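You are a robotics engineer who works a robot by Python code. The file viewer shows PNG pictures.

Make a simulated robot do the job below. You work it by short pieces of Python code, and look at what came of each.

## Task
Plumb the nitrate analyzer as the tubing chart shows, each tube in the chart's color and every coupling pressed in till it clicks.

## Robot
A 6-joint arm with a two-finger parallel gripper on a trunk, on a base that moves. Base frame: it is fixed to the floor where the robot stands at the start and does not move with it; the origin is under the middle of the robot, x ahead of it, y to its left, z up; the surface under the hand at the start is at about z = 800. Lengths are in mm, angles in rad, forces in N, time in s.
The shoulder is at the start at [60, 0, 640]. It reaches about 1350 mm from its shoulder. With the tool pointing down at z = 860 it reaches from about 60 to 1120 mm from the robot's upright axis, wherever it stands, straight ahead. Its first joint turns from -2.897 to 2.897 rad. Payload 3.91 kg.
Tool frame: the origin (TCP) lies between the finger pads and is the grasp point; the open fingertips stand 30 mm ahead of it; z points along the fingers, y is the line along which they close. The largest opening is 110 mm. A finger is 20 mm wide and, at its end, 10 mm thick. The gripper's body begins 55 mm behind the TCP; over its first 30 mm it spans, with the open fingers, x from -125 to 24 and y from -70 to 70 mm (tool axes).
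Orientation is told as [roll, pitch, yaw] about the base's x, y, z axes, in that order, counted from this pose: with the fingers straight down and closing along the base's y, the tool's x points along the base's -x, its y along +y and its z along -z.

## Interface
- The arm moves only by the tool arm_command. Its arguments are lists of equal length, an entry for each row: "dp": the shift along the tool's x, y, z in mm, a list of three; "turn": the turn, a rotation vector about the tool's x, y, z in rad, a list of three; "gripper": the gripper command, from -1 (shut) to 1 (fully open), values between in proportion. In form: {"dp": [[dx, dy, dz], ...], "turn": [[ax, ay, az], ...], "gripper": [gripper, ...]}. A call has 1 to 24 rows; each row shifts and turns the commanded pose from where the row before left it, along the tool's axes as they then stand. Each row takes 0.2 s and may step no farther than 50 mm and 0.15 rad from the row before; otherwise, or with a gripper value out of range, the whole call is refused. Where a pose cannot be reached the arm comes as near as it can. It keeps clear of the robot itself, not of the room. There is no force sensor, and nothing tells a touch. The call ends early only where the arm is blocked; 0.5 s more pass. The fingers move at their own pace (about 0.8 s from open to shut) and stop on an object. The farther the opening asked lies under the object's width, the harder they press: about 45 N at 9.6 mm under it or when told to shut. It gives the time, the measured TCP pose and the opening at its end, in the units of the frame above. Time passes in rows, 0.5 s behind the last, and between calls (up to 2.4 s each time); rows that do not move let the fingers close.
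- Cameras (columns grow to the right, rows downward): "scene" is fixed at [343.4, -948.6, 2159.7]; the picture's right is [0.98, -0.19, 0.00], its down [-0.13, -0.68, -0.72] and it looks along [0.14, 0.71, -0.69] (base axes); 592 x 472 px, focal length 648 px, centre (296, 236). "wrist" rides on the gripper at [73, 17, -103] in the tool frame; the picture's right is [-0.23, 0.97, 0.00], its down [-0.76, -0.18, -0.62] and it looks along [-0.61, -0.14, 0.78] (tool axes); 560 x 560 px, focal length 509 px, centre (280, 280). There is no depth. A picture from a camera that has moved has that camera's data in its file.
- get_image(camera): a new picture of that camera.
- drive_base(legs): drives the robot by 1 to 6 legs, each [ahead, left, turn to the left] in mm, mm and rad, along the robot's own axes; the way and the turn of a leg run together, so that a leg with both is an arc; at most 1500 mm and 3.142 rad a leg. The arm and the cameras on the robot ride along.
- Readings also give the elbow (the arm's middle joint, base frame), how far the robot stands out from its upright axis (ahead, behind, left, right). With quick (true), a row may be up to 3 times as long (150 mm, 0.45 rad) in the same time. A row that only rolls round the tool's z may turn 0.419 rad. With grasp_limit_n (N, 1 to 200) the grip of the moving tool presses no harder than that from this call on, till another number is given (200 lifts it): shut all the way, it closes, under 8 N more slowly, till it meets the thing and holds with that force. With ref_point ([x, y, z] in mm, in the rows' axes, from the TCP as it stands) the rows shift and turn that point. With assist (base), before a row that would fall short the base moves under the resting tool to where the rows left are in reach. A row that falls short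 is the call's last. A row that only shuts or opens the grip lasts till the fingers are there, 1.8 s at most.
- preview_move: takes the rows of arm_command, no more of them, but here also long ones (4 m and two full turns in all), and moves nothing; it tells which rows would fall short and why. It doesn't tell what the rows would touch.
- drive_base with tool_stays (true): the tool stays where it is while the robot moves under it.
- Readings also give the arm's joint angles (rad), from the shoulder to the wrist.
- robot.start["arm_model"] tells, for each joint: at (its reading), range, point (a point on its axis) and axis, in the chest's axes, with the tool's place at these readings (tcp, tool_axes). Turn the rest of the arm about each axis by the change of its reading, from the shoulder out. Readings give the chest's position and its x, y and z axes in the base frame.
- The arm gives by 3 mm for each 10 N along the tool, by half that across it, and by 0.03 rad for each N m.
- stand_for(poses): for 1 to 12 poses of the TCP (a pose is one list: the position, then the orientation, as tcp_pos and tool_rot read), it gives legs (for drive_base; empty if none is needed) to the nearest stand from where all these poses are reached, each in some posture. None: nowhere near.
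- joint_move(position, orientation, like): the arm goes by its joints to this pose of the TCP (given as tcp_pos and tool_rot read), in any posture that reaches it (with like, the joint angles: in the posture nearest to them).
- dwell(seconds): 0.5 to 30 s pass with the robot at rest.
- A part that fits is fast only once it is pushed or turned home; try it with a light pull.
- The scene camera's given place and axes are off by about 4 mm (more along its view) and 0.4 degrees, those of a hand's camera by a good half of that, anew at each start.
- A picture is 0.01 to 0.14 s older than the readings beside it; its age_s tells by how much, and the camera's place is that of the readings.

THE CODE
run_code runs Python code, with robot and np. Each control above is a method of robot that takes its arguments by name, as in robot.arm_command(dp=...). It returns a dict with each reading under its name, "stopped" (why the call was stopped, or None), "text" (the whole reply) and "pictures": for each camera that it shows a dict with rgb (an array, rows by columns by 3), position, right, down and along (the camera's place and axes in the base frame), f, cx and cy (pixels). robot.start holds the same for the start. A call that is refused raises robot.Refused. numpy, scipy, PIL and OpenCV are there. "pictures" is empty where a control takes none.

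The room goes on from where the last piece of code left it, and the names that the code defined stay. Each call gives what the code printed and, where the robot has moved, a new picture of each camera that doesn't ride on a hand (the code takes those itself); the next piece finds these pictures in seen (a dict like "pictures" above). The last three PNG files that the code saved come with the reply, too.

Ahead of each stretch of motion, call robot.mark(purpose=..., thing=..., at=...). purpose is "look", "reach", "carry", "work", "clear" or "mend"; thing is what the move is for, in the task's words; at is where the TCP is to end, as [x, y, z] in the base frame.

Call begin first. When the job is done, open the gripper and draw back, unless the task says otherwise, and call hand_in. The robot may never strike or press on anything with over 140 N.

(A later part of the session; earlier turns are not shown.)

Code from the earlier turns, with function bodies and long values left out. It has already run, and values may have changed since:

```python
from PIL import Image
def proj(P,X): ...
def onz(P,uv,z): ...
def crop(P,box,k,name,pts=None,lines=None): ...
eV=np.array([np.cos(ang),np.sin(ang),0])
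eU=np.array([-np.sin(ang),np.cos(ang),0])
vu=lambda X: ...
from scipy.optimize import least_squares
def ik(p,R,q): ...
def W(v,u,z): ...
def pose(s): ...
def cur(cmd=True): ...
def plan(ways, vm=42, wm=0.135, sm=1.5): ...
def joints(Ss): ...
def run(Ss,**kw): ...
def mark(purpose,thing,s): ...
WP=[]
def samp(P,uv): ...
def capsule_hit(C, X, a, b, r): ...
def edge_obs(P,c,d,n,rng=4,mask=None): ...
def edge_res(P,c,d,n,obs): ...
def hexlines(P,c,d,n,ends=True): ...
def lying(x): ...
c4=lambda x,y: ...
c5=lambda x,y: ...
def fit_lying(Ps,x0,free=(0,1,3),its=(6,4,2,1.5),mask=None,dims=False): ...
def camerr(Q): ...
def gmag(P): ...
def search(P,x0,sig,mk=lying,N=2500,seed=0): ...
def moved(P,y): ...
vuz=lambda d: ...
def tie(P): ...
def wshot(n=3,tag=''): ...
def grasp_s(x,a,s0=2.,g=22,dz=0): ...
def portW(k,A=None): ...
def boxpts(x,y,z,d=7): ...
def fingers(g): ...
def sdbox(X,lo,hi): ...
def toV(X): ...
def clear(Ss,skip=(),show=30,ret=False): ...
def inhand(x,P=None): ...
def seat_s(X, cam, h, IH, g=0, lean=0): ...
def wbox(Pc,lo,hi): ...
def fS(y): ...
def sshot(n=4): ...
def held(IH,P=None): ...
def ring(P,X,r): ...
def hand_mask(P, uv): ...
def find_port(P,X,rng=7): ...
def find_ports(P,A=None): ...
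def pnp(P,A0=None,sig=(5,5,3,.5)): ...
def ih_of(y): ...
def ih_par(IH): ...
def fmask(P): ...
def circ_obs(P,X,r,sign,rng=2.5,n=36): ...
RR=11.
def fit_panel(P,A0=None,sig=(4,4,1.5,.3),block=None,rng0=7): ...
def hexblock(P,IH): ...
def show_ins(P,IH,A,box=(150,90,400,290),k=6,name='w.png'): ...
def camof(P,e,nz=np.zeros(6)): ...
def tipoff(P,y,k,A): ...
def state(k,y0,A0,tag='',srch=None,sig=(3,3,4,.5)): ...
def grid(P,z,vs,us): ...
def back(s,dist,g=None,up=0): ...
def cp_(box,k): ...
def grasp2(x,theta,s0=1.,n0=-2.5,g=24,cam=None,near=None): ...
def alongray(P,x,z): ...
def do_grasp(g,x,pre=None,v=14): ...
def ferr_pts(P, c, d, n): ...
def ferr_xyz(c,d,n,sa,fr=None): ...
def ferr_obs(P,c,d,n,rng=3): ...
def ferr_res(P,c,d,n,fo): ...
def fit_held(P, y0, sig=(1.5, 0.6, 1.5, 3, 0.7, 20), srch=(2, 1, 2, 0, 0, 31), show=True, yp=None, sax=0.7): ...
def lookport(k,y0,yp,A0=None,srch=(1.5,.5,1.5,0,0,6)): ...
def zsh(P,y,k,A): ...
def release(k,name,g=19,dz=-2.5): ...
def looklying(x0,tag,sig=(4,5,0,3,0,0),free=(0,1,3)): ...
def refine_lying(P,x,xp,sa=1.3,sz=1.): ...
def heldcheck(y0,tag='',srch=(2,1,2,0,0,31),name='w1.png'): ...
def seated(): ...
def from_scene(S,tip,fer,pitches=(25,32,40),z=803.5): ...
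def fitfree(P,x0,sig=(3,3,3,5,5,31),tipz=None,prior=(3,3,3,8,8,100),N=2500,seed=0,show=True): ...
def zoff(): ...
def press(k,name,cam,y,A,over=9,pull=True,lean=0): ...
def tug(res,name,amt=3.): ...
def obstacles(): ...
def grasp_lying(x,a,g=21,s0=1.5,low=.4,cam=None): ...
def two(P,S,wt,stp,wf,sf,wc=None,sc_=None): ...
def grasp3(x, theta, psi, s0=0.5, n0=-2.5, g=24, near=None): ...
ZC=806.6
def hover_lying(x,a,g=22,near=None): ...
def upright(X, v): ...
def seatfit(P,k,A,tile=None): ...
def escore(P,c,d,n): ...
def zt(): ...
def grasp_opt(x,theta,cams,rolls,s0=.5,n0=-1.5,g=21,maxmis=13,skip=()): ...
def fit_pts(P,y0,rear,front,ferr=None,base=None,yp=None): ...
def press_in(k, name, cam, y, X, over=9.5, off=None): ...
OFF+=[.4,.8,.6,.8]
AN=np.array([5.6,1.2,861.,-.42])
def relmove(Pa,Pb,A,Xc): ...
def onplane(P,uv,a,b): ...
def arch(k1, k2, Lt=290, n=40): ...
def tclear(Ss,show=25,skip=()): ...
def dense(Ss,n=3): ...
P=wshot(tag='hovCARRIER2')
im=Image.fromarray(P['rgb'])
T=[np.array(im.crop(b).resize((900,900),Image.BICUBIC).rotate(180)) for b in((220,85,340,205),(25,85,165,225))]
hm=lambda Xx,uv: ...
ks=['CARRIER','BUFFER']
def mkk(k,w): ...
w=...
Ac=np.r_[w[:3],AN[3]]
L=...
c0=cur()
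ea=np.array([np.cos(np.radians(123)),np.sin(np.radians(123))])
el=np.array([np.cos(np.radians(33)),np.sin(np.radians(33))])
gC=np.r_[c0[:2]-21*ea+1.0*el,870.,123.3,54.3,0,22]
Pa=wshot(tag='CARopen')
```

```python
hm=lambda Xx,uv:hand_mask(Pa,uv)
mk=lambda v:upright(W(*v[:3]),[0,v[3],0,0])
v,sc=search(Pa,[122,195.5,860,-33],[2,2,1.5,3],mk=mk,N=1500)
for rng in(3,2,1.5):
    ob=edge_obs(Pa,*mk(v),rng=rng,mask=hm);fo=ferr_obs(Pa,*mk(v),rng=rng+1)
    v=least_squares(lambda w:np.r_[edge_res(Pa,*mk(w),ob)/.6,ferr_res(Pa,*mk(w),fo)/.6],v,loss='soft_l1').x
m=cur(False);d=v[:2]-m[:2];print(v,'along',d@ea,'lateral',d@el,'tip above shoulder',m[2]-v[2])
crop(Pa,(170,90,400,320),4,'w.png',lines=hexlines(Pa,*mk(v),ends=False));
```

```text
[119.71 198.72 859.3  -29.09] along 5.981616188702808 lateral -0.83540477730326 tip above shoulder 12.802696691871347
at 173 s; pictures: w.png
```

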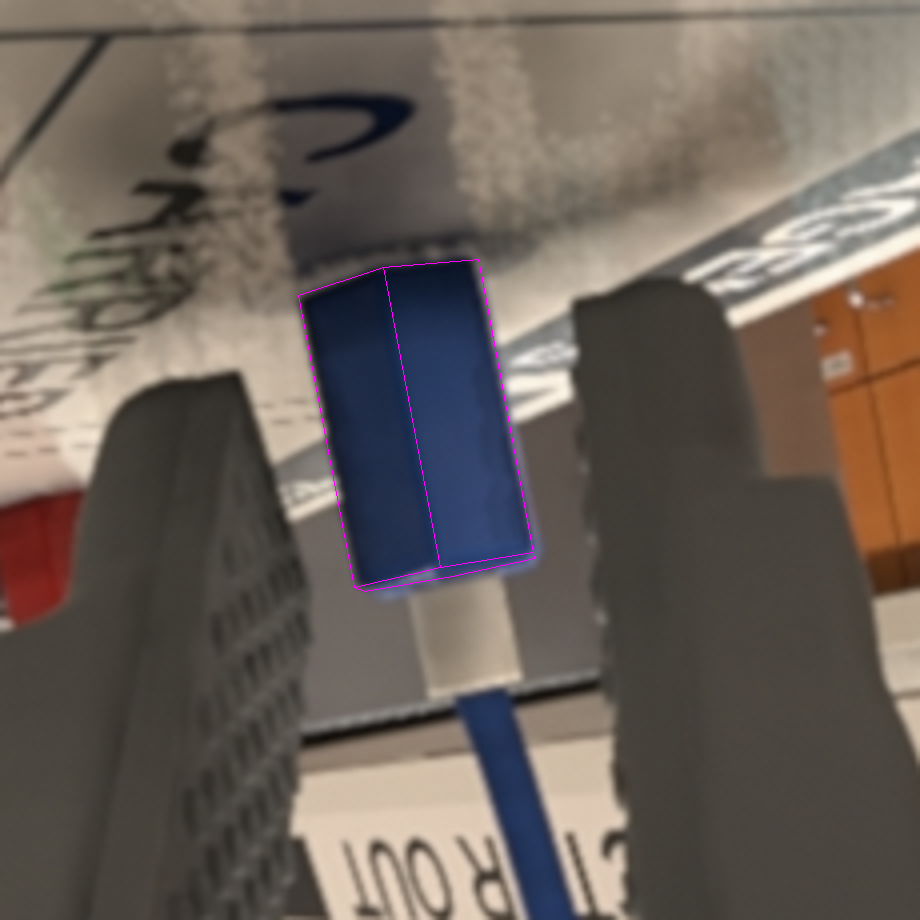

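```python
g1=cur();g1[:2]+=-.4*el+1.0*ea;g1[6]=0
mark('reach','blue coupling in CARRIER',g1)
run(np.array([g1,g1]))
Pb=wshot(tag='CARshut')
g2=g1.copy();g2[2]-=6.8;g3=g1.copy();g3[2]-=.6
mark('work','press blue coupling home in CARRIER',g3)
run(plan([np.r_[g2,6]],sm=1))
Pc=wshot(tag='CARpress')
g4=g1.copy();g4[2]+=1.4
mark('work','light pull on blue coupling in CARRIER',g4)
run(plan([np.r_[g4,8]],sm=1))
Pd=wshot(tag='CARpull')
Xc=W(*v[:3]);Ac2=np.r_[Ac[:2],v[2]-.6,Ac[3]]
print(relmove(Pb,Pc,Ac2,Xc),relmove(Pc,Pd,Ac2,Xc))
Image.fromarray(np.hstack([crop(Q_,(210,110,350,270),4,'w.png') for Q_ in(Pb,Pc,Pd)])).save('w.png')
```

```text
t 173.5 rows 2 meas [123.17 194.45 872.48 123.16  54.26  -0.17] err [ 1.24 -2.29  2.48 -0.14 -0.04 -0.17] width 11.9 q [-0.97  0.62  1.18 -0.93  1.56  1.86]
t 174.3 rows 3 meas [121.68 193.85 871.87 123.32  54.95  -0.56] err [-0.25 -2.88  8.67  0.02  0.65 -0.56] width 11.8 q [-0.98  0.62  1.19 -0.94  1.56  1.87]
t 175.1 rows 3 meas [121.8  193.88 871.83 123.29  54.37  -0.3 ] err [-0.13 -2.85  0.43 -0.01  0.07 -0.3 ] width 11.8 q [-0.98  0.62  1.19 -0.93  1.56  1.87]
[-0.54  1.13 -0.03 -0.28 -0.73  0.05] [ 0.01 -0.1  -0.24  0.14  0.44 -0.06]
at 175 s; pictures: scene, w.png
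```

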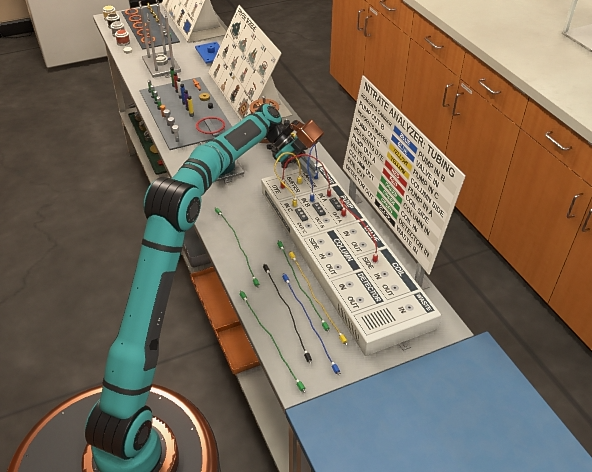

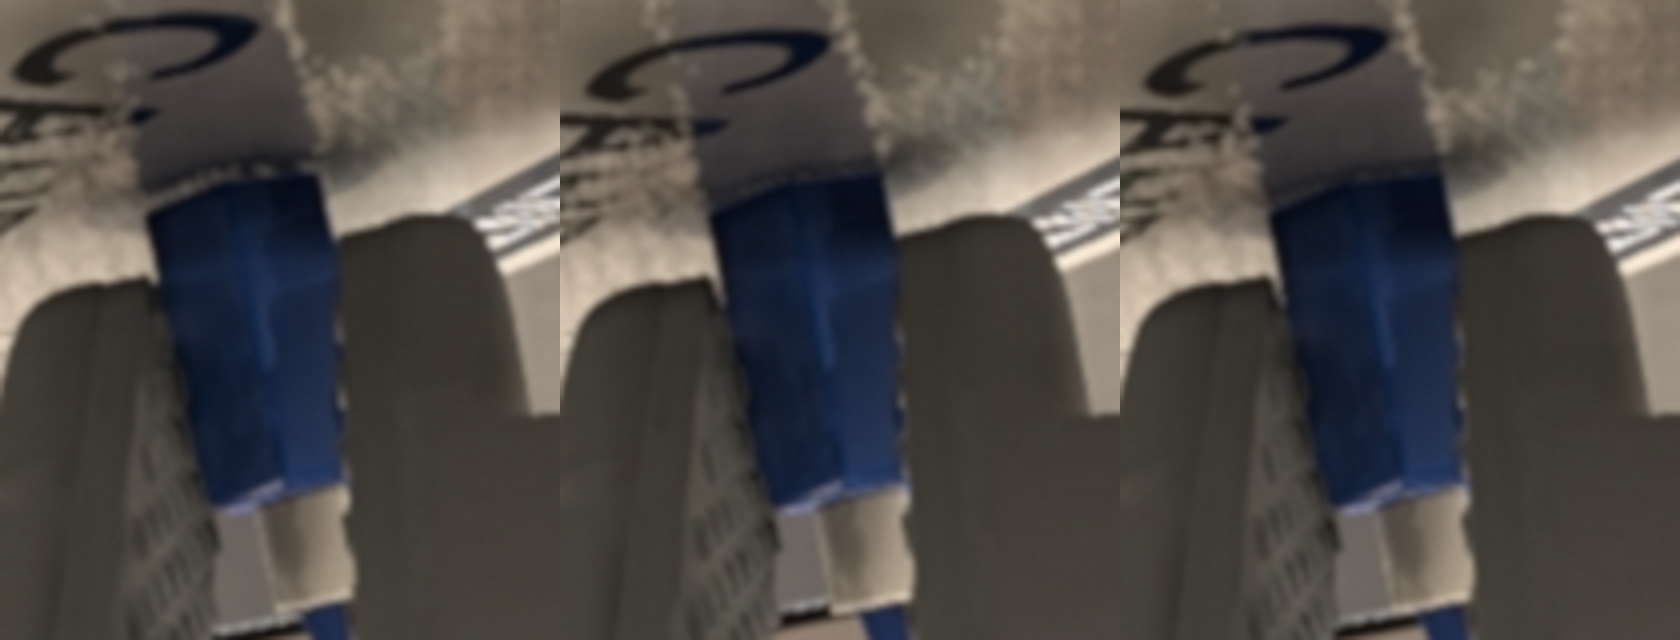

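```python
S=seen['scene']
pts=[proj(S,W(a,b,ZC)) for a,b in[(-120,-118),(-128.2,-449.7),(-200,228),(-202,-100),(-80.6,12.5),(-92,-318),(-66,-42),(-70,-376),(-155,-43),(-175,-382),(-251,-131),(-228,-459)]]
crop(S,(205,195,375,405),7,'w.png',pts=pts);
```

```text
at 175 s; pictures: w.png
```

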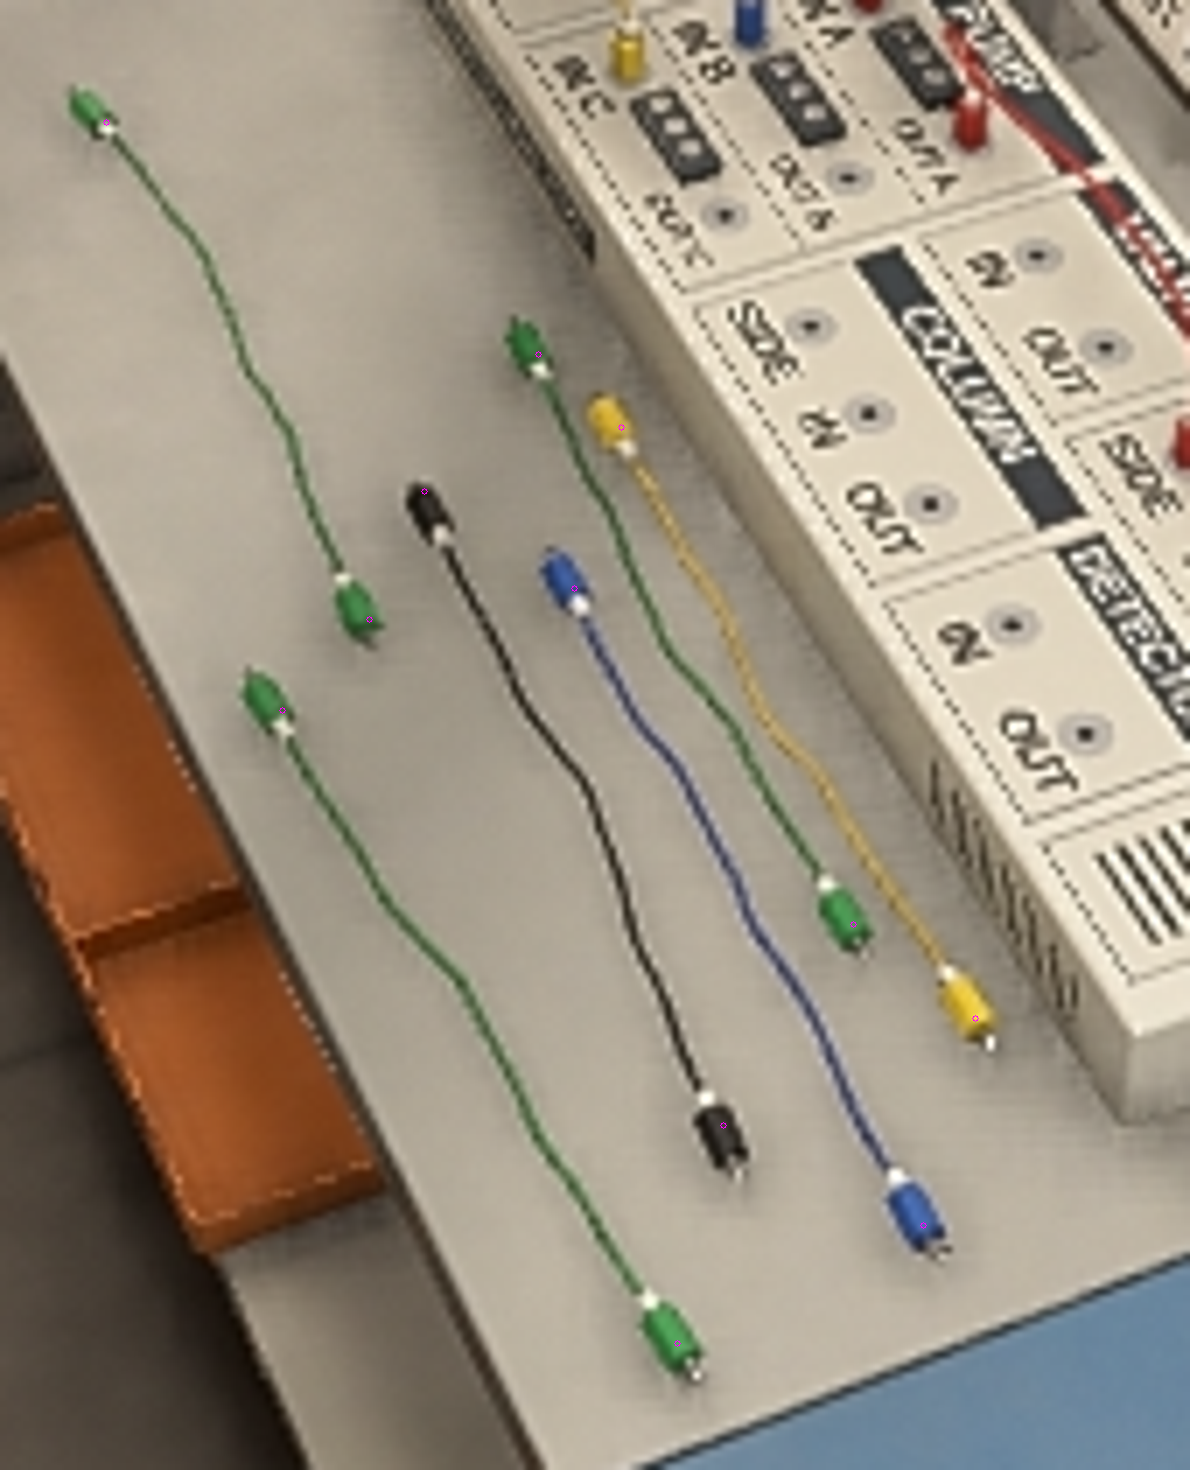

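```python
S=sshot();cp=cp_((205,195),7)
def scene_lying(S,c,fer):
    C=onz(S,c,ZC+1.5);F=onz(S,fer,ZC+1);d=C-F;return np.r_[vu(C),ZC,np.degrees(np.arctan2(d@eU,d@eV))%360,0,0]
ends={'B2b':((918,1213),(896,1175)),'B2a':((565,575),(581,606)),'G1b':((357,607),(343,578)),'G1a':((88,108),(107,129)),'G2a':((524,343),(540,371)),'G2b':((843,918),(826,884)),'Y2a':((608,417),(627,447)),'Y2b':((968,1007),(948,973)),'Ka':((428,508),(442,537)),'Kb':((722,1134),(707,1098)),'G3a':((265,699),(285,728)),'G3b':((671,1337),(650,1300))}
LY={k:scene_lying(S,cp(*a),cp(*b)) for k,(a,b) in ends.items()}
for k in LY:print(k,LY[k][:4])
x=np.array([-128.2,-449.7,ZC,270,0,0.]);g,h=hover_lying(x,50,22,near=120);print(g,h)
so=cur();so[2]-=2;so[6]=20
ways=[np.r_[back(so,24,22),14],back(so,80,22,10),[-20,275,965,115,42,0,22],[-115,150,965,102,40,0,22],[-128,-330,900,90,48,0,22],np.r_[h,30]]
Ss=plan(ways,vm=47);print(len(Ss));print(np.round(joints(Ss),2)[::3]);clear(dense(Ss)[3:]);tclear(dense(Ss)[3:],show=40);clear([g])
for a in(40,):
    IH=ih_of([0,-.45,28.5,a,0,0])
    for cam in(25,35,45): 
        s_=seat_s(portW('OUTB'),cam,-1,IH);print(cam,s_);clear([s_]);tclear([s_]);print(joints([h,[20,-300,930,70,0,0,0],s_])[-1])
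```

```text
B2b [-127.41 -449.77  806.6   268.96]
B2a [-118.57 -116.11  806.6    87.65]
G1b [-201.72  -98.14  806.6   267.25]
G1a [-200.07  233.23  806.6   101.08]
G2a [-80.79  14.2  806.6   89.01]
G2b [ -93.32 -319.71  806.6   265.16]
Y2a [-66.18 -40.92 806.6   90.84]
Y2b [ -69.5  -375.99  806.6   267.95]
Ka [-154.89  -58.95  806.6    87.23]
Kb [-176.51 -390.53  806.6   263.62]
G3a [-252.8  -128.91  806.6    96.5 ]
G3b [-228.73 -460.74  806.6   270.97]
[-128.2  -451.2   807.92   90.     50.      0.     22.  ] [-128.2  -446.2   833.92   90.     50.      0.     22.  ]
25
[[-0.98  0.63  1.18 -0.93  1.57  1.86]
 [-1.05  0.63  1.06 -0.89  1.7   1.83]
 [-1.1   0.49  1.16 -0.65  1.82  2.01]
 [-1.04  0.28  1.47 -0.57  1.8   2.18]
 [-0.91  0.14  1.7  -0.63  1.71  2.16]
 [-0.73  0.04  1.88 -0.7   1.61  2.11]
 [-0.51 -0.02  1.99 -0.79  1.49  2.04]
 [-0.35 -0.03  2.08 -0.88  1.35  2.02]
 [-0.25 -0.01  2.13 -0.94  1.24  2.02]]
clear: [(-1.8, 'fing', 'CARRIER', 0), (7.1, 'fing', 'analyzer', 0), (14.8, 'fing', 'BUFFER', 2), (23.7, 'cam', 'distr', 0), (25.3, 'fing', 'table', 71)]
tubes: [(10.6, 'fing', 'CARRIER', 0), (23.7, 'copper', 'CARRIER', 0), (24.3, 'fing', 'BUFFER', 3), (31.6, 'copper', 'BUFFER', 0), (32.1, 'palm', 'BUFFER', 0), (38.8, 'palm', 'DYE', 0)]
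clear: [(-0.7, 'fing', 'table', 0), (22.6, 'cam', 'table', 0)]
25 [ 64.66   0.77 869.25  25.   -40.     0.     0.  ]
clear: [(1.8, 'fing', 'analyzer', 0), (3.2, 'copper', 'analyzer', 0), (7.7, 'fing', 'blk1', 0), (26.4, 'fing', 'blk0', 0)]
tubes: []
[-0.57  0.1   1.88  0.12  0.47  2.96]
35 [ 64.65   0.96 869.25  35.   -40.     0.     0.  ]
clear: [(-7.0, 'copper', 'analyzer', 0), (1.8, 'fing', 'analyzer', 0), (8.3, 'fing', 'blk1', 0), (28.3, 'fing', 'blk0', 0)]
tubes: []
[-0.53  0.11  1.87  0.39  0.52  2.56]
45 [ 64.6    1.14 869.25  45.   -40.     0.     0.  ]
clear: [(-12.3, 'copper', 'analyzer', 0), (1.8, 'fing', 'analyzer', 0), (9.0, 'fing', 'blk1', 0)]
tubes: []
[-0.5   0.13  1.85  0.58  0.62  2.24]
at 175 s; pictures: none, as the robot has not moved
```

```python
IH=ih_of([0,-.45,28.5,36,0,0])
for cam in(27,30,33):
    s_=seat_s(portW('OUTB'),cam,-1,IH);clear([s_]);print(cam,joints([h,[20,-300,930,70,0,0,0],s_])[-1])
x=LY['B2b'].copy();g,h=hover_lying(x,55,22,near=120)
so=release('CARRIER','blue coupling in CARRIER',g=20,dz=-2)
mark('reach','blue tube, right coupling',g)
ways=[np.r_[back(so,24,22),14],back(so,80,22,10),[-20,275,965,115,46,0,22],[-115,150,965,102,46,0,22],[-128,-330,900,90,53,0,22],np.r_[h,30]]
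run(plan(ways,vm=47))
P,x=looklying(x,'hovB2b')
```

```text
clear: [(2.3, 'fing', 'analyzer', 0), (7.0, 'copper', 'analyzer', 0), (7.6, 'fing', 'blk1', 0), (27.5, 'fing', 'blk0', 0)]
27 [-0.57  0.12  1.84  0.14  0.56  2.92]
clear: [(2.3, 'fing', 'analyzer', 0), (3.1, 'copper', 'analyzer', 0), (7.7, 'fing', 'blk1', 0), (27.9, 'fing', 'blk0', 0)]
30 [-0.56  0.12  1.84  0.21  0.57  2.81]
clear: [(1.9, 'copper', 'analyzer', 0), (2.3, 'fing', 'analyzer', 0), (7.9, 'fing', 'blk1', 0), (28.5, 'fing', 'blk0', 0)]
33 [-0.55  0.12  1.83  0.27  0.59  2.71]
t 175.9 rows 2 meas [121.41 195.85 871.48 123.38  54.26  -0.2 ] err [-0.52 -0.88  2.08  0.08 -0.04 -0.2 ] width 19.8 q [-0.98  0.62  1.19 -0.93  1.56  1.87]
t 182.7 rows 26 meas [-128.83 -446.03  835.12   88.96   54.6     0.03] err [-1.49  0.23  0.7  -0.   -0.4   0.03] width 22.1 q [-0.27  0.01  2.14 -1.01  1.29  2.09]
lying [-126.83 -449.84  806.6   268.25    0.      0.  ] 0.4 76 from [-127.41 -449.77  806.6   268.96]
at 183 s; pictures: scene, w.png
```

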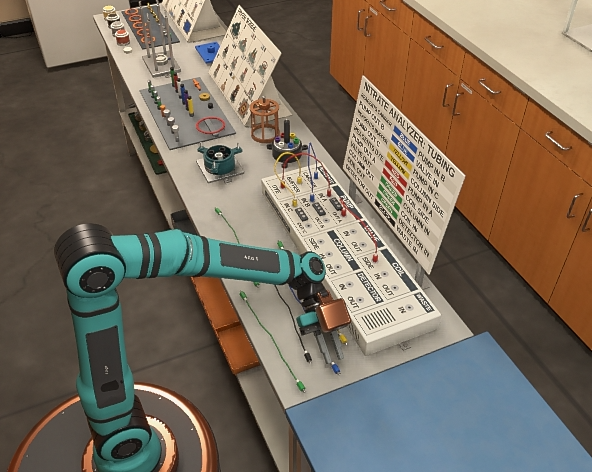

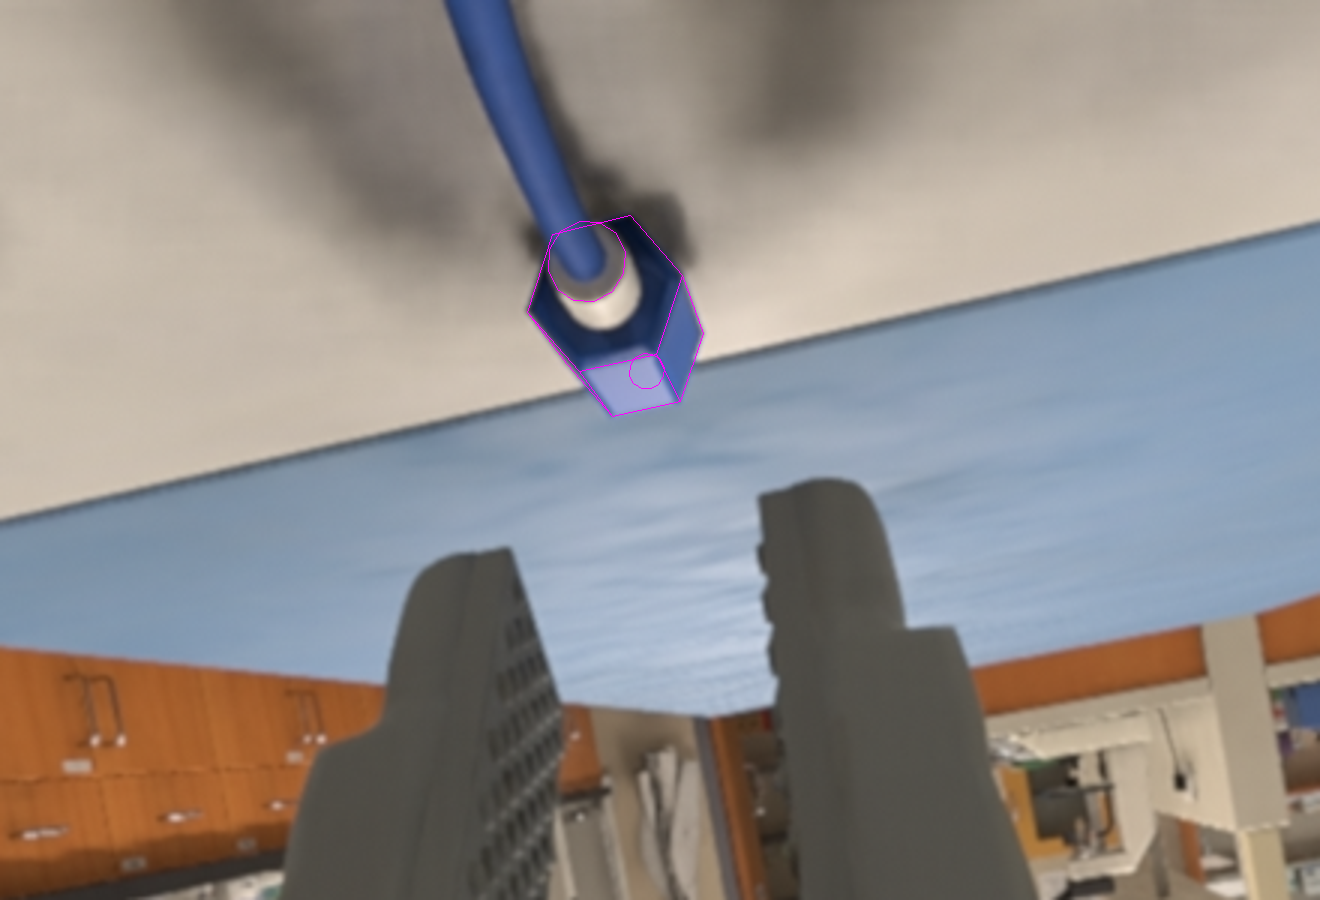

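```python
x=refine_lying(P,x,LY['B2b'])
g=grasp_lying(x,55);print(g);clear([g])
```

```text
refined [-126.81 -449.44  806.68  268.3 ]
[-126.86 -450.94  808.4    88.3    55.      0.     21.  ]
clear: [(-0.8, 'fing', 'table', 0), (8.6, 'cam', 'table', 0), (28.0, 'palm', 'analyzer', 0)]
at 183 s; pictures: none, as the robot has not moved
```

```python
mark('reach','blue tube, right coupling',g)
y0=do_grasp(g,x)
P,y=heldcheck(y0,'heldB2b',name='h.png')
```

```text
t 184.6 rows 6 meas [-128.63 -452.72  809.87   88.16   54.95    0.03] err [-1.78 -1.78  1.47 -0.14 -0.05  0.03] width 13.2 q [-0.26  0.04  2.16 -1.02  1.27  2.14]
expected [ 2.27 -0.   29.76 35.    0.    0.  ]
held [ 2.06 -0.82 29.32 35.1  -0.3   2.45] rms 0.33 67 17
at 185 s; pictures: scene, h.png
```

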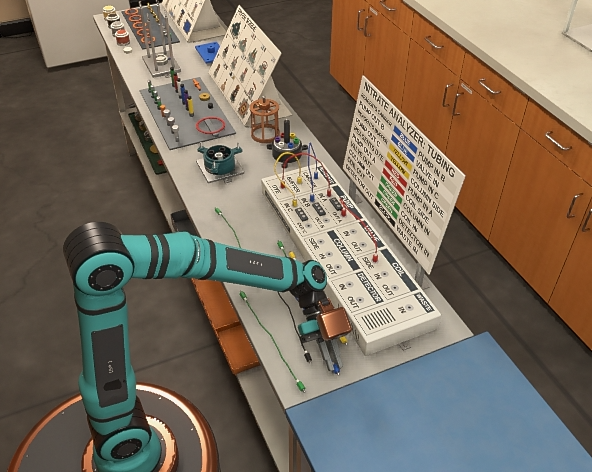

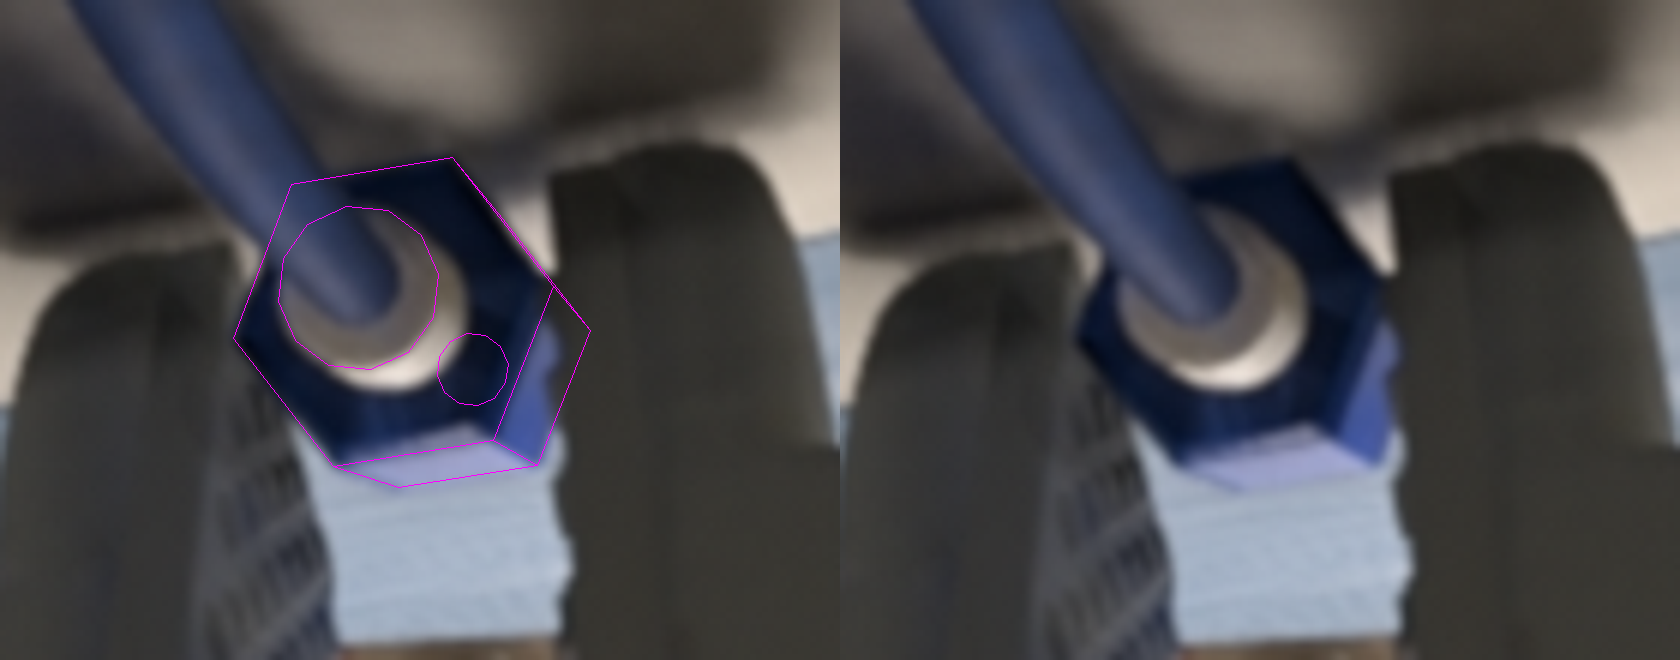

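```python
yH=y;IH=ih_of(y);X=portW('OUTB');hv=seat_s(X,30,17,IH)
c=cur()
ways=[[c[0],c[1]+8,c[2]+35,88,50,0,0,30],[-122,-330,905,85,10,0,0],[-95,-160,935,62,-25,0,0],[25,-35,925,36,-35,0,0],np.r_[hv[:2],hv[2]+14,hv[3:]],np.r_[hv,20]]
Ss=plan(ways);print(len(Ss),np.abs(joints(Ss)).max(0));clear(dense(Ss)[3:]);tclear(dense(Ss))
mark('carry','blue tube to PUMP OUT B',hv)
run(Ss)
P,y,A=lookport('OUTB',yH,yH)
```

```text
20 [0.56 0.11 2.15 1.   1.33 2.83]
clear: [(15.4, 'fing', 'table', 0), (19.6, 'fing', 'blk1', 56), (19.8, 'copper', 'analyzer', 56), (19.9, 'fing', 'analyzer', 56), (28.6, 'palm', 'analyzer', 0)]
tubes: []
t 189.2 rows 20 meas [ 61.66  -1.68 887.38  29.9  -35.18  -0.05] err [-1.26 -1.06  0.72 -0.1  -0.07 -0.05] width 13.2 q [-0.56  0.11  1.81  0.18  0.62  2.83]
held [ 2.16 -0.67 28.96 35.86  0.02  1.64] rms 0.25 59 19
panel [  4.66   1.7  860.9   -0.4 ] holes [] rings {'OUTB': (6, 11.0), 'VIN': (15, 10.99)}
tip, shoulder [ 0.71 -0.9   7.46] [ 0.82 -0.83 17.46]
at 189 s; pictures: scene, w.png, w1.png
```

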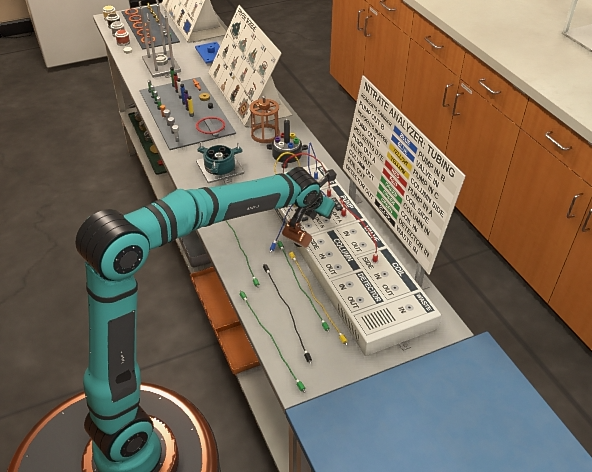

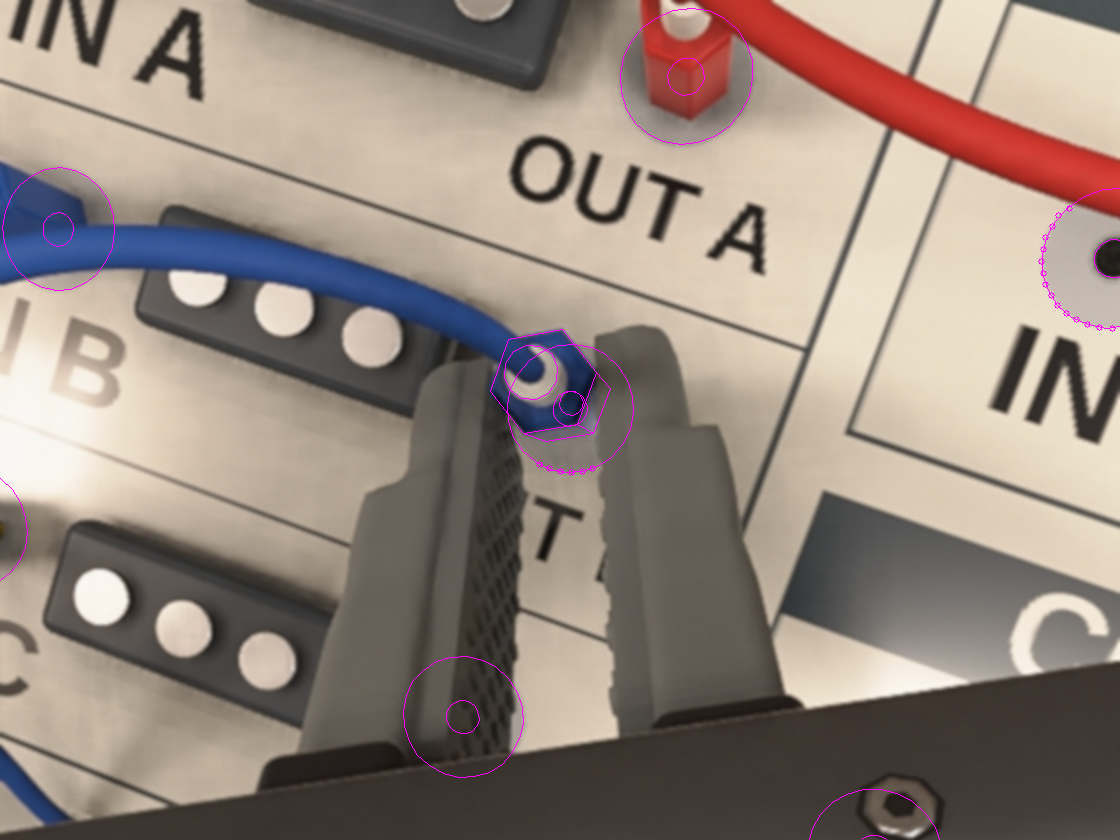

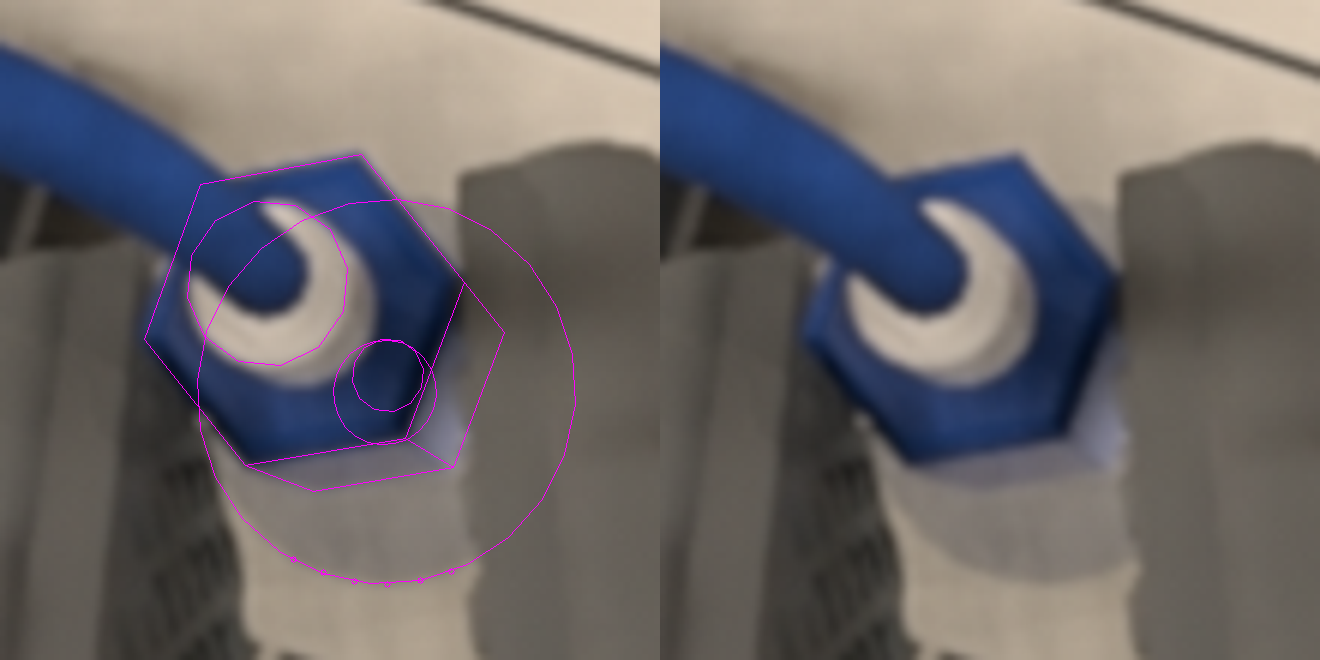

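```python
def press(k,name,cam,y,A,over=9,pull=True,lean=0,amt=2.4,P0=None):
    P0=WP[-1] if P0 is None else P0
    off=cur(False)[2]-cur()[2];OFF.append(off);zc0=cur()[2]
    IH=ih_of(y);X=portW(k,A);X[2]=.5*(862.2-.5*(zoff()+off))+.5*(A[2]+.3)
    mark('work','press %s home'%name,seat_s(X,cam,0,IH,lean=lean))
    run(plan([np.r_[seat_s(X,cam,14,IH,lean=lean),12],np.r_[seat_s(X,cam,6,IH,lean=lean),6],np.r_[seat_s(X,cam,-over,IH,lean=lean),6]],sm=1.2))
    gr=cur(False)[2]-cur()[2]-.5*(zoff()+off)
    P1=wshot(tag='press'+k);y1=fit_held(P1,y,srch=None,yp=y);A1=fit_panel(P1,np.r_[A[:2],A[2]-gr,A[3]],sig=(3,3,2,.5),block=hexblock(P1,ih_of(y1)))
    gp=A[2]-A1[2];give=.5*(gr+gp);z1=give-over
    print('PRESSED give by reading %.1f, by picture %.1f; shoulder %.1f'%(gr,gp,z1),'by picture',*tipoff(P1,y1,k,A1))
    res=dict(k=k,cam=cam,y=y,A=A,X=X,IH=IH,P1=P1,y1=y1,A1=A1,z1=z1,lean=lean,amt=amt,gr=gr,gp=gp)
    show_ins(P1,ih_of(y1),A1,box=(0,0,560,420),k=2,name='w.png')
    if pull and z1<2.3 and abs(gr-gp)<2.2: tug(res,name,amt)
    return res
res=press('OUTB','blue coupling in PUMP OUT B',28.7,y,A,over=9)
```

```text
t 190.5 rows 6 meas [ 61.58  -1.34 868.54  28.5  -36.67   0.  ] err [-0.4  -1.5   7.93 -0.2  -0.81  0.  ] width 13.2 q [-0.56  0.11  1.85  0.18  0.55  2.86]
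held [ 2.45 -0.7  28.4  35.66 -0.18  2.22] rms 0.25 58 18
panel [  4.66   1.7  853.72  -0.4 ] holes [] rings {}
PRESSED give by reading 7.2, by picture 7.2; shoulder -1.8 by picture [ -0.07   0.07 -10.79] [-0.08  0.03 -0.79]
t 191.3 rows 3 meas [ 61.68  -1.3  868.55  28.45 -35.75   0.09] err [-0.29 -1.46 -1.62 -0.25  0.11  0.09] width 13.2 q [-0.56  0.11  1.84  0.17  0.57  2.87]
PULLED: hand held down by 2.4, moved [ 0.1   0.06 -0.06 -0.35  0.8  -0.03]
at 191 s; pictures: scene, w.png
```

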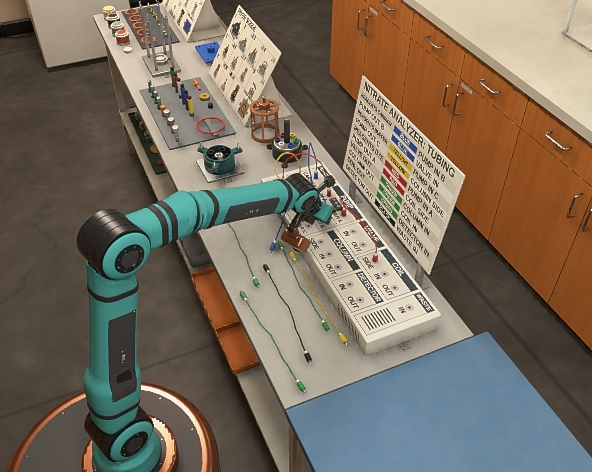

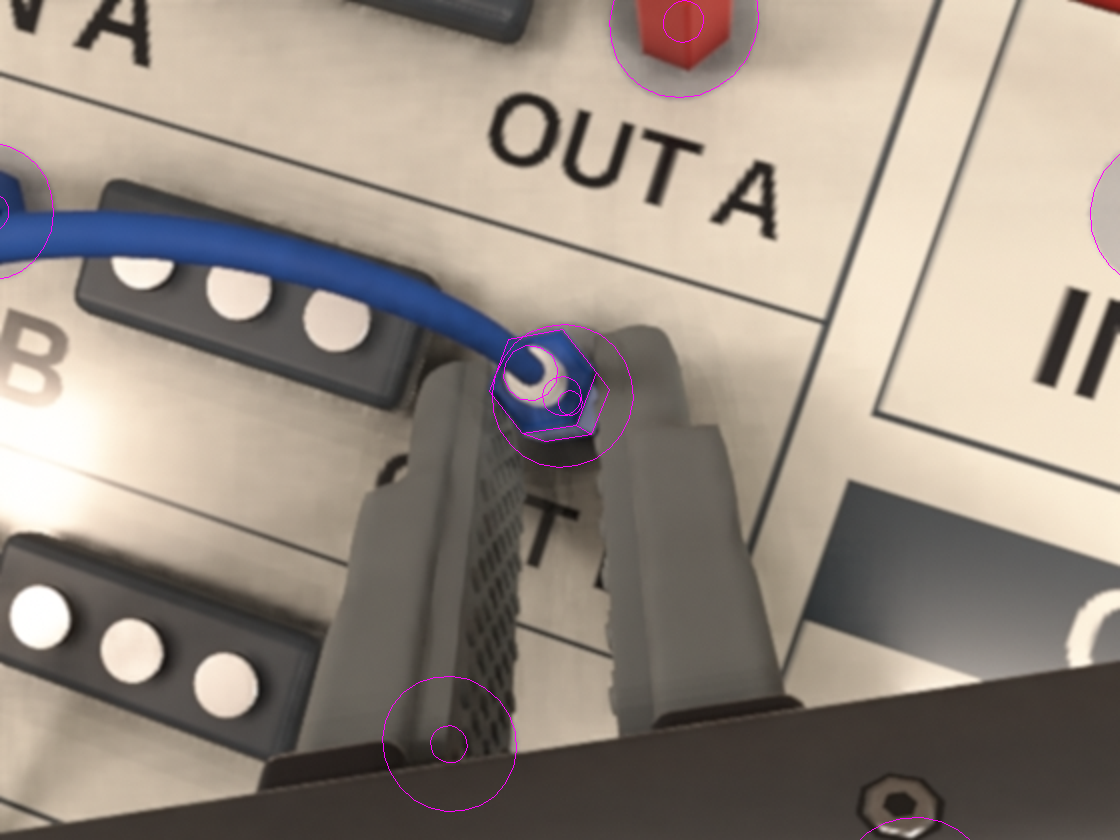

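```python
S=sshot();crop(S,(245,205,325,275),14,'w.png');
```

```text
at 191 s; pictures: w.png
```

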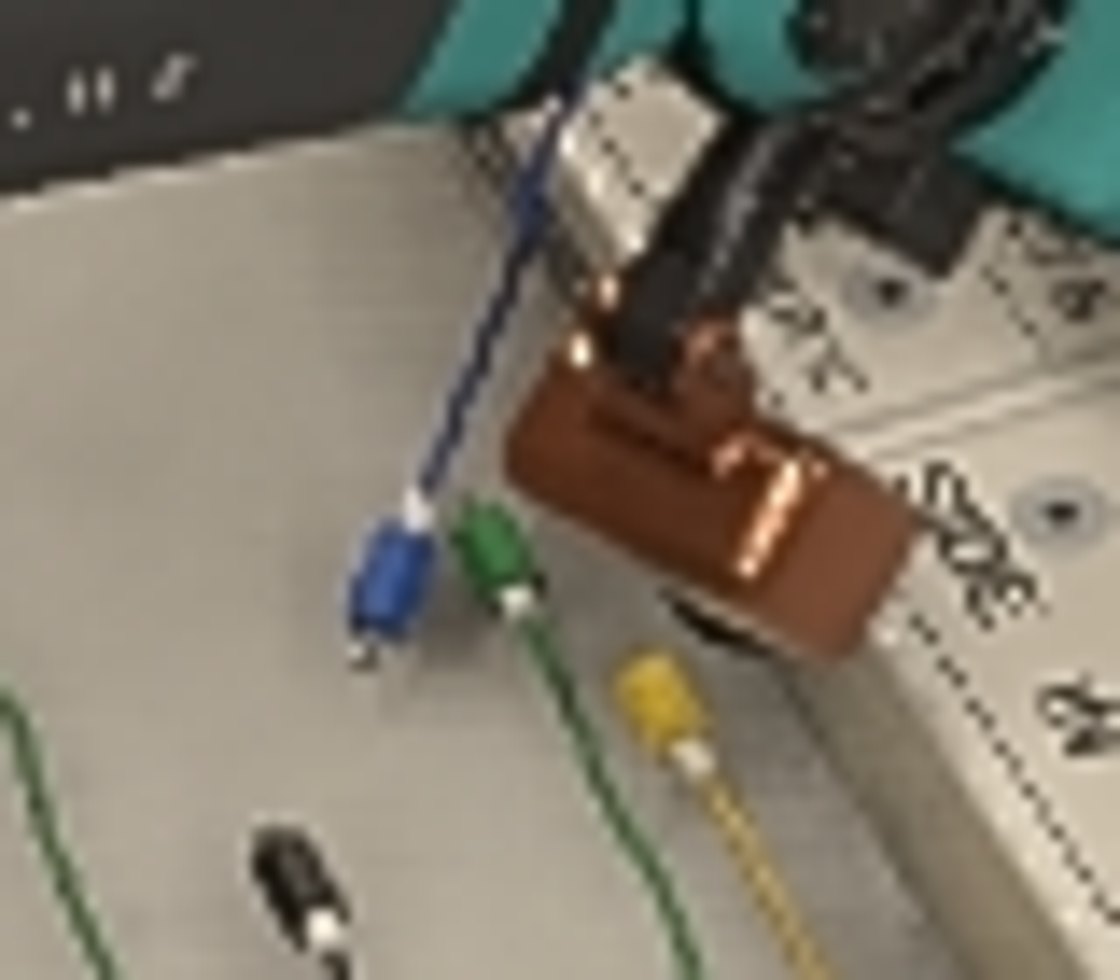

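```python
cp=cp_((245,205),14);c_=from_scene(S,cp(362,660),cp(420,492),pitches=(30,40,50,60),z=803)
```

```text
[-104.76    9.99  813.2   224.37   30.      0.  ] len 38.2
[-105.66    7.35  816.39  219.3    40.      0.  ] len 37.5
[-106.86    4.73  818.63  213.07   50.      0.  ] len 38.2
[-108.01    2.59  819.97  206.05   60.      0.  ] len 39.8
at 191 s; pictures: none, as the robot has not moved
```

```python
x0=np.array([-106.2,6,817.5,217,45,0]);g=grasp2(x0,29,g=22,cam=42,near=30);h=back(g,36);print(g,h)
so=cur();so[2]-=2.4;so[6]=19
ways=[np.r_[back(so,22),14],back(so,62,24,15),[-15,-12,985,34,-15,0,24],[-70,12,960,42,10,0,24],np.r_[back(g,80),40],np.r_[h,25]]
Ss=plan(ways);print(len(Ss));print(np.round(joints(Ss),2)[::2]);clear(dense(Ss)[3:]);tclear(dense(Ss));clear([g]);print(ik(*pose(g),joints(Ss)[-1]))
```

```text
[-105.35    6.64  815.03   42.     16.      0.     22.  ] [-97.98  13.28 849.63  42.    16.     0.    22.  ]
15
[[-0.56  0.11  1.84  0.18  0.58  2.86]
 [-0.56  0.06  1.84  0.17  0.63  2.87]
 [-0.57  0.04  1.73  0.11  0.9   2.9 ]
 [-0.6   0.08  1.6   0.05  1.24  2.9 ]
 [-0.66  0.14  1.55 -0.    1.47  2.89]
 [-0.71  0.18  1.56 -0.05  1.6   2.9 ]
 [-0.73  0.2   1.65 -0.06  1.56  2.92]
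 [-0.73  0.2   1.7  -0.06  1.51  2.92]]
clear: [(9.8, 'fing', 'analyzer', 0), (14.7, 'fing', 'blk1', 0), (15.1, 'copper', 'analyzer', 0), (29.6, 'fing', 'blk0', 0)]
tubes: [(8.1, 'cam', 'BUFFER', 43)]
clear: [(11.3, 'fing', 'table', 0), (27.5, 'cam', 'INC', 0), (29.1, 'palm', 'analyzer', 0)]
[-0.72  0.2   1.77 -0.07  1.44  2.92]
at 191 s; pictures: none, as the robot has not moved
```

```python
so=release('OUTB','blue coupling in PUMP OUT B',g=19,dz=-2.4);seated()
mark('reach','blue tube, free coupling',g)
ways=[np.r_[back(so,22),14],back(so,62,24,15),[-15,-12,985,34,-15,0,24],[-75,8,955,41,8,0,24],np.r_[back(g,75),40],np.r_[h,25]]
run(plan(ways))
P=wshot(tag='hovB2a');S=sshot()
crop(P,(0,0,560,420),2,'w.png',lines=hexlines(P,*lying(x0)));crop(S,(245,205,325,275),12,'w1.png',lines=hexlines(S,*lying(x0),ends=False));
```

```text
t 192.2 rows 2 meas [ 60.93  -1.44 869.64  28.54 -36.04   0.37] err [-1.05 -1.61  1.87 -0.16 -0.18  0.37] width 19.7 q [-0.56  0.11  1.84  0.19  0.57  2.85]
t 195.6 rows 14 meas [-98.28  14.21 849.74  41.89  15.87   0.06] err [-0.3   0.93  0.11 -0.11 -0.13  0.06] width 22.1 q [-0.73  0.2   1.7  -0.06  1.51  2.92]
at 196 s; pictures: scene, w.png, w1.png
```

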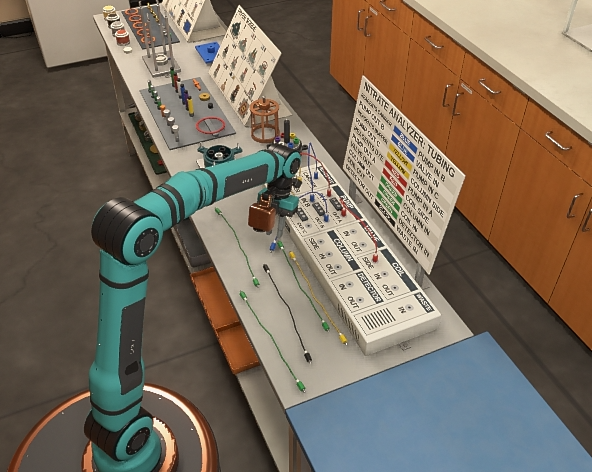

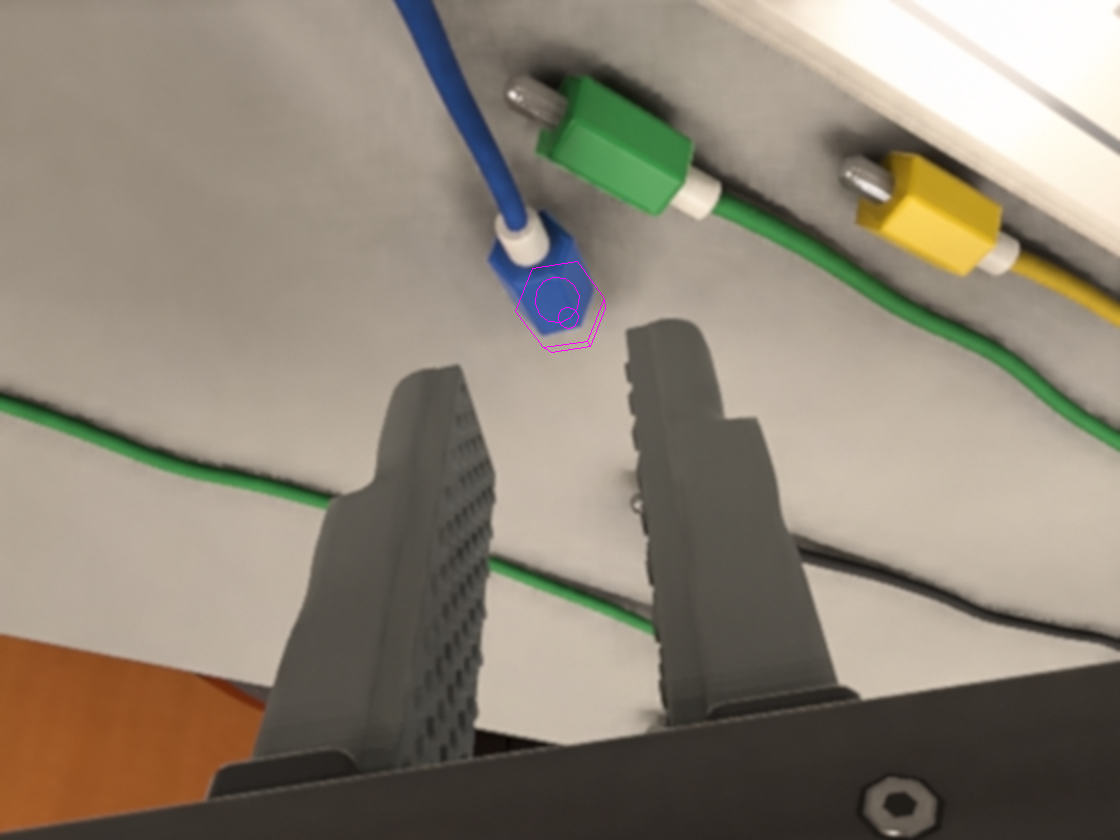

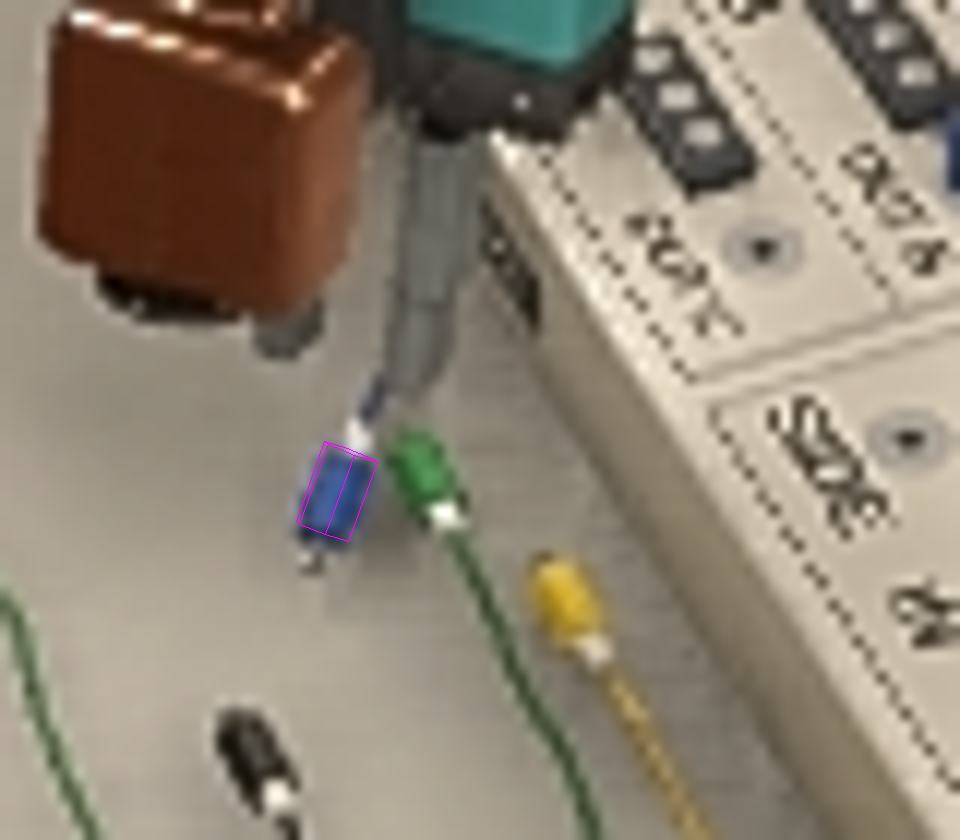

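```python
x=fitfree(P,[-104,12,811.5,226,23,0],sig=(3,3,2,5,5,20),tipz=zt())
for k in('G2a','Y2a'):
    xx,sc=search(P,LY[k],(3,3,0,3,0,0),N=600);xx,e,n=fit_lying([P],xx,free=(0,1,3),its=(2.5,2,1.5),mask=lambda X,uv:hand_mask(P,uv));print(k,xx,e,LY[k][:4])
crop(S,(245,205,325,275),12,'w.png',lines=hexlines(S,*lying(x),ends=False));
```

```text
free [-105.58    9.88  811.01  223.87   25.03    1.5 ] rms 0.55 67 14 score 6.07
G2a [-80.96   9.47 806.6   85.84   0.     0.  ] 0.5963816196929028 [-80.79  14.2  806.6   89.01]
Y2a [-66.68 -46.53 806.6   90.06   0.     0.  ] 0.6283082858412268 [-66.18 -40.92 806.6   90.84]
at 196 s; pictures: w1.png, w.png
```

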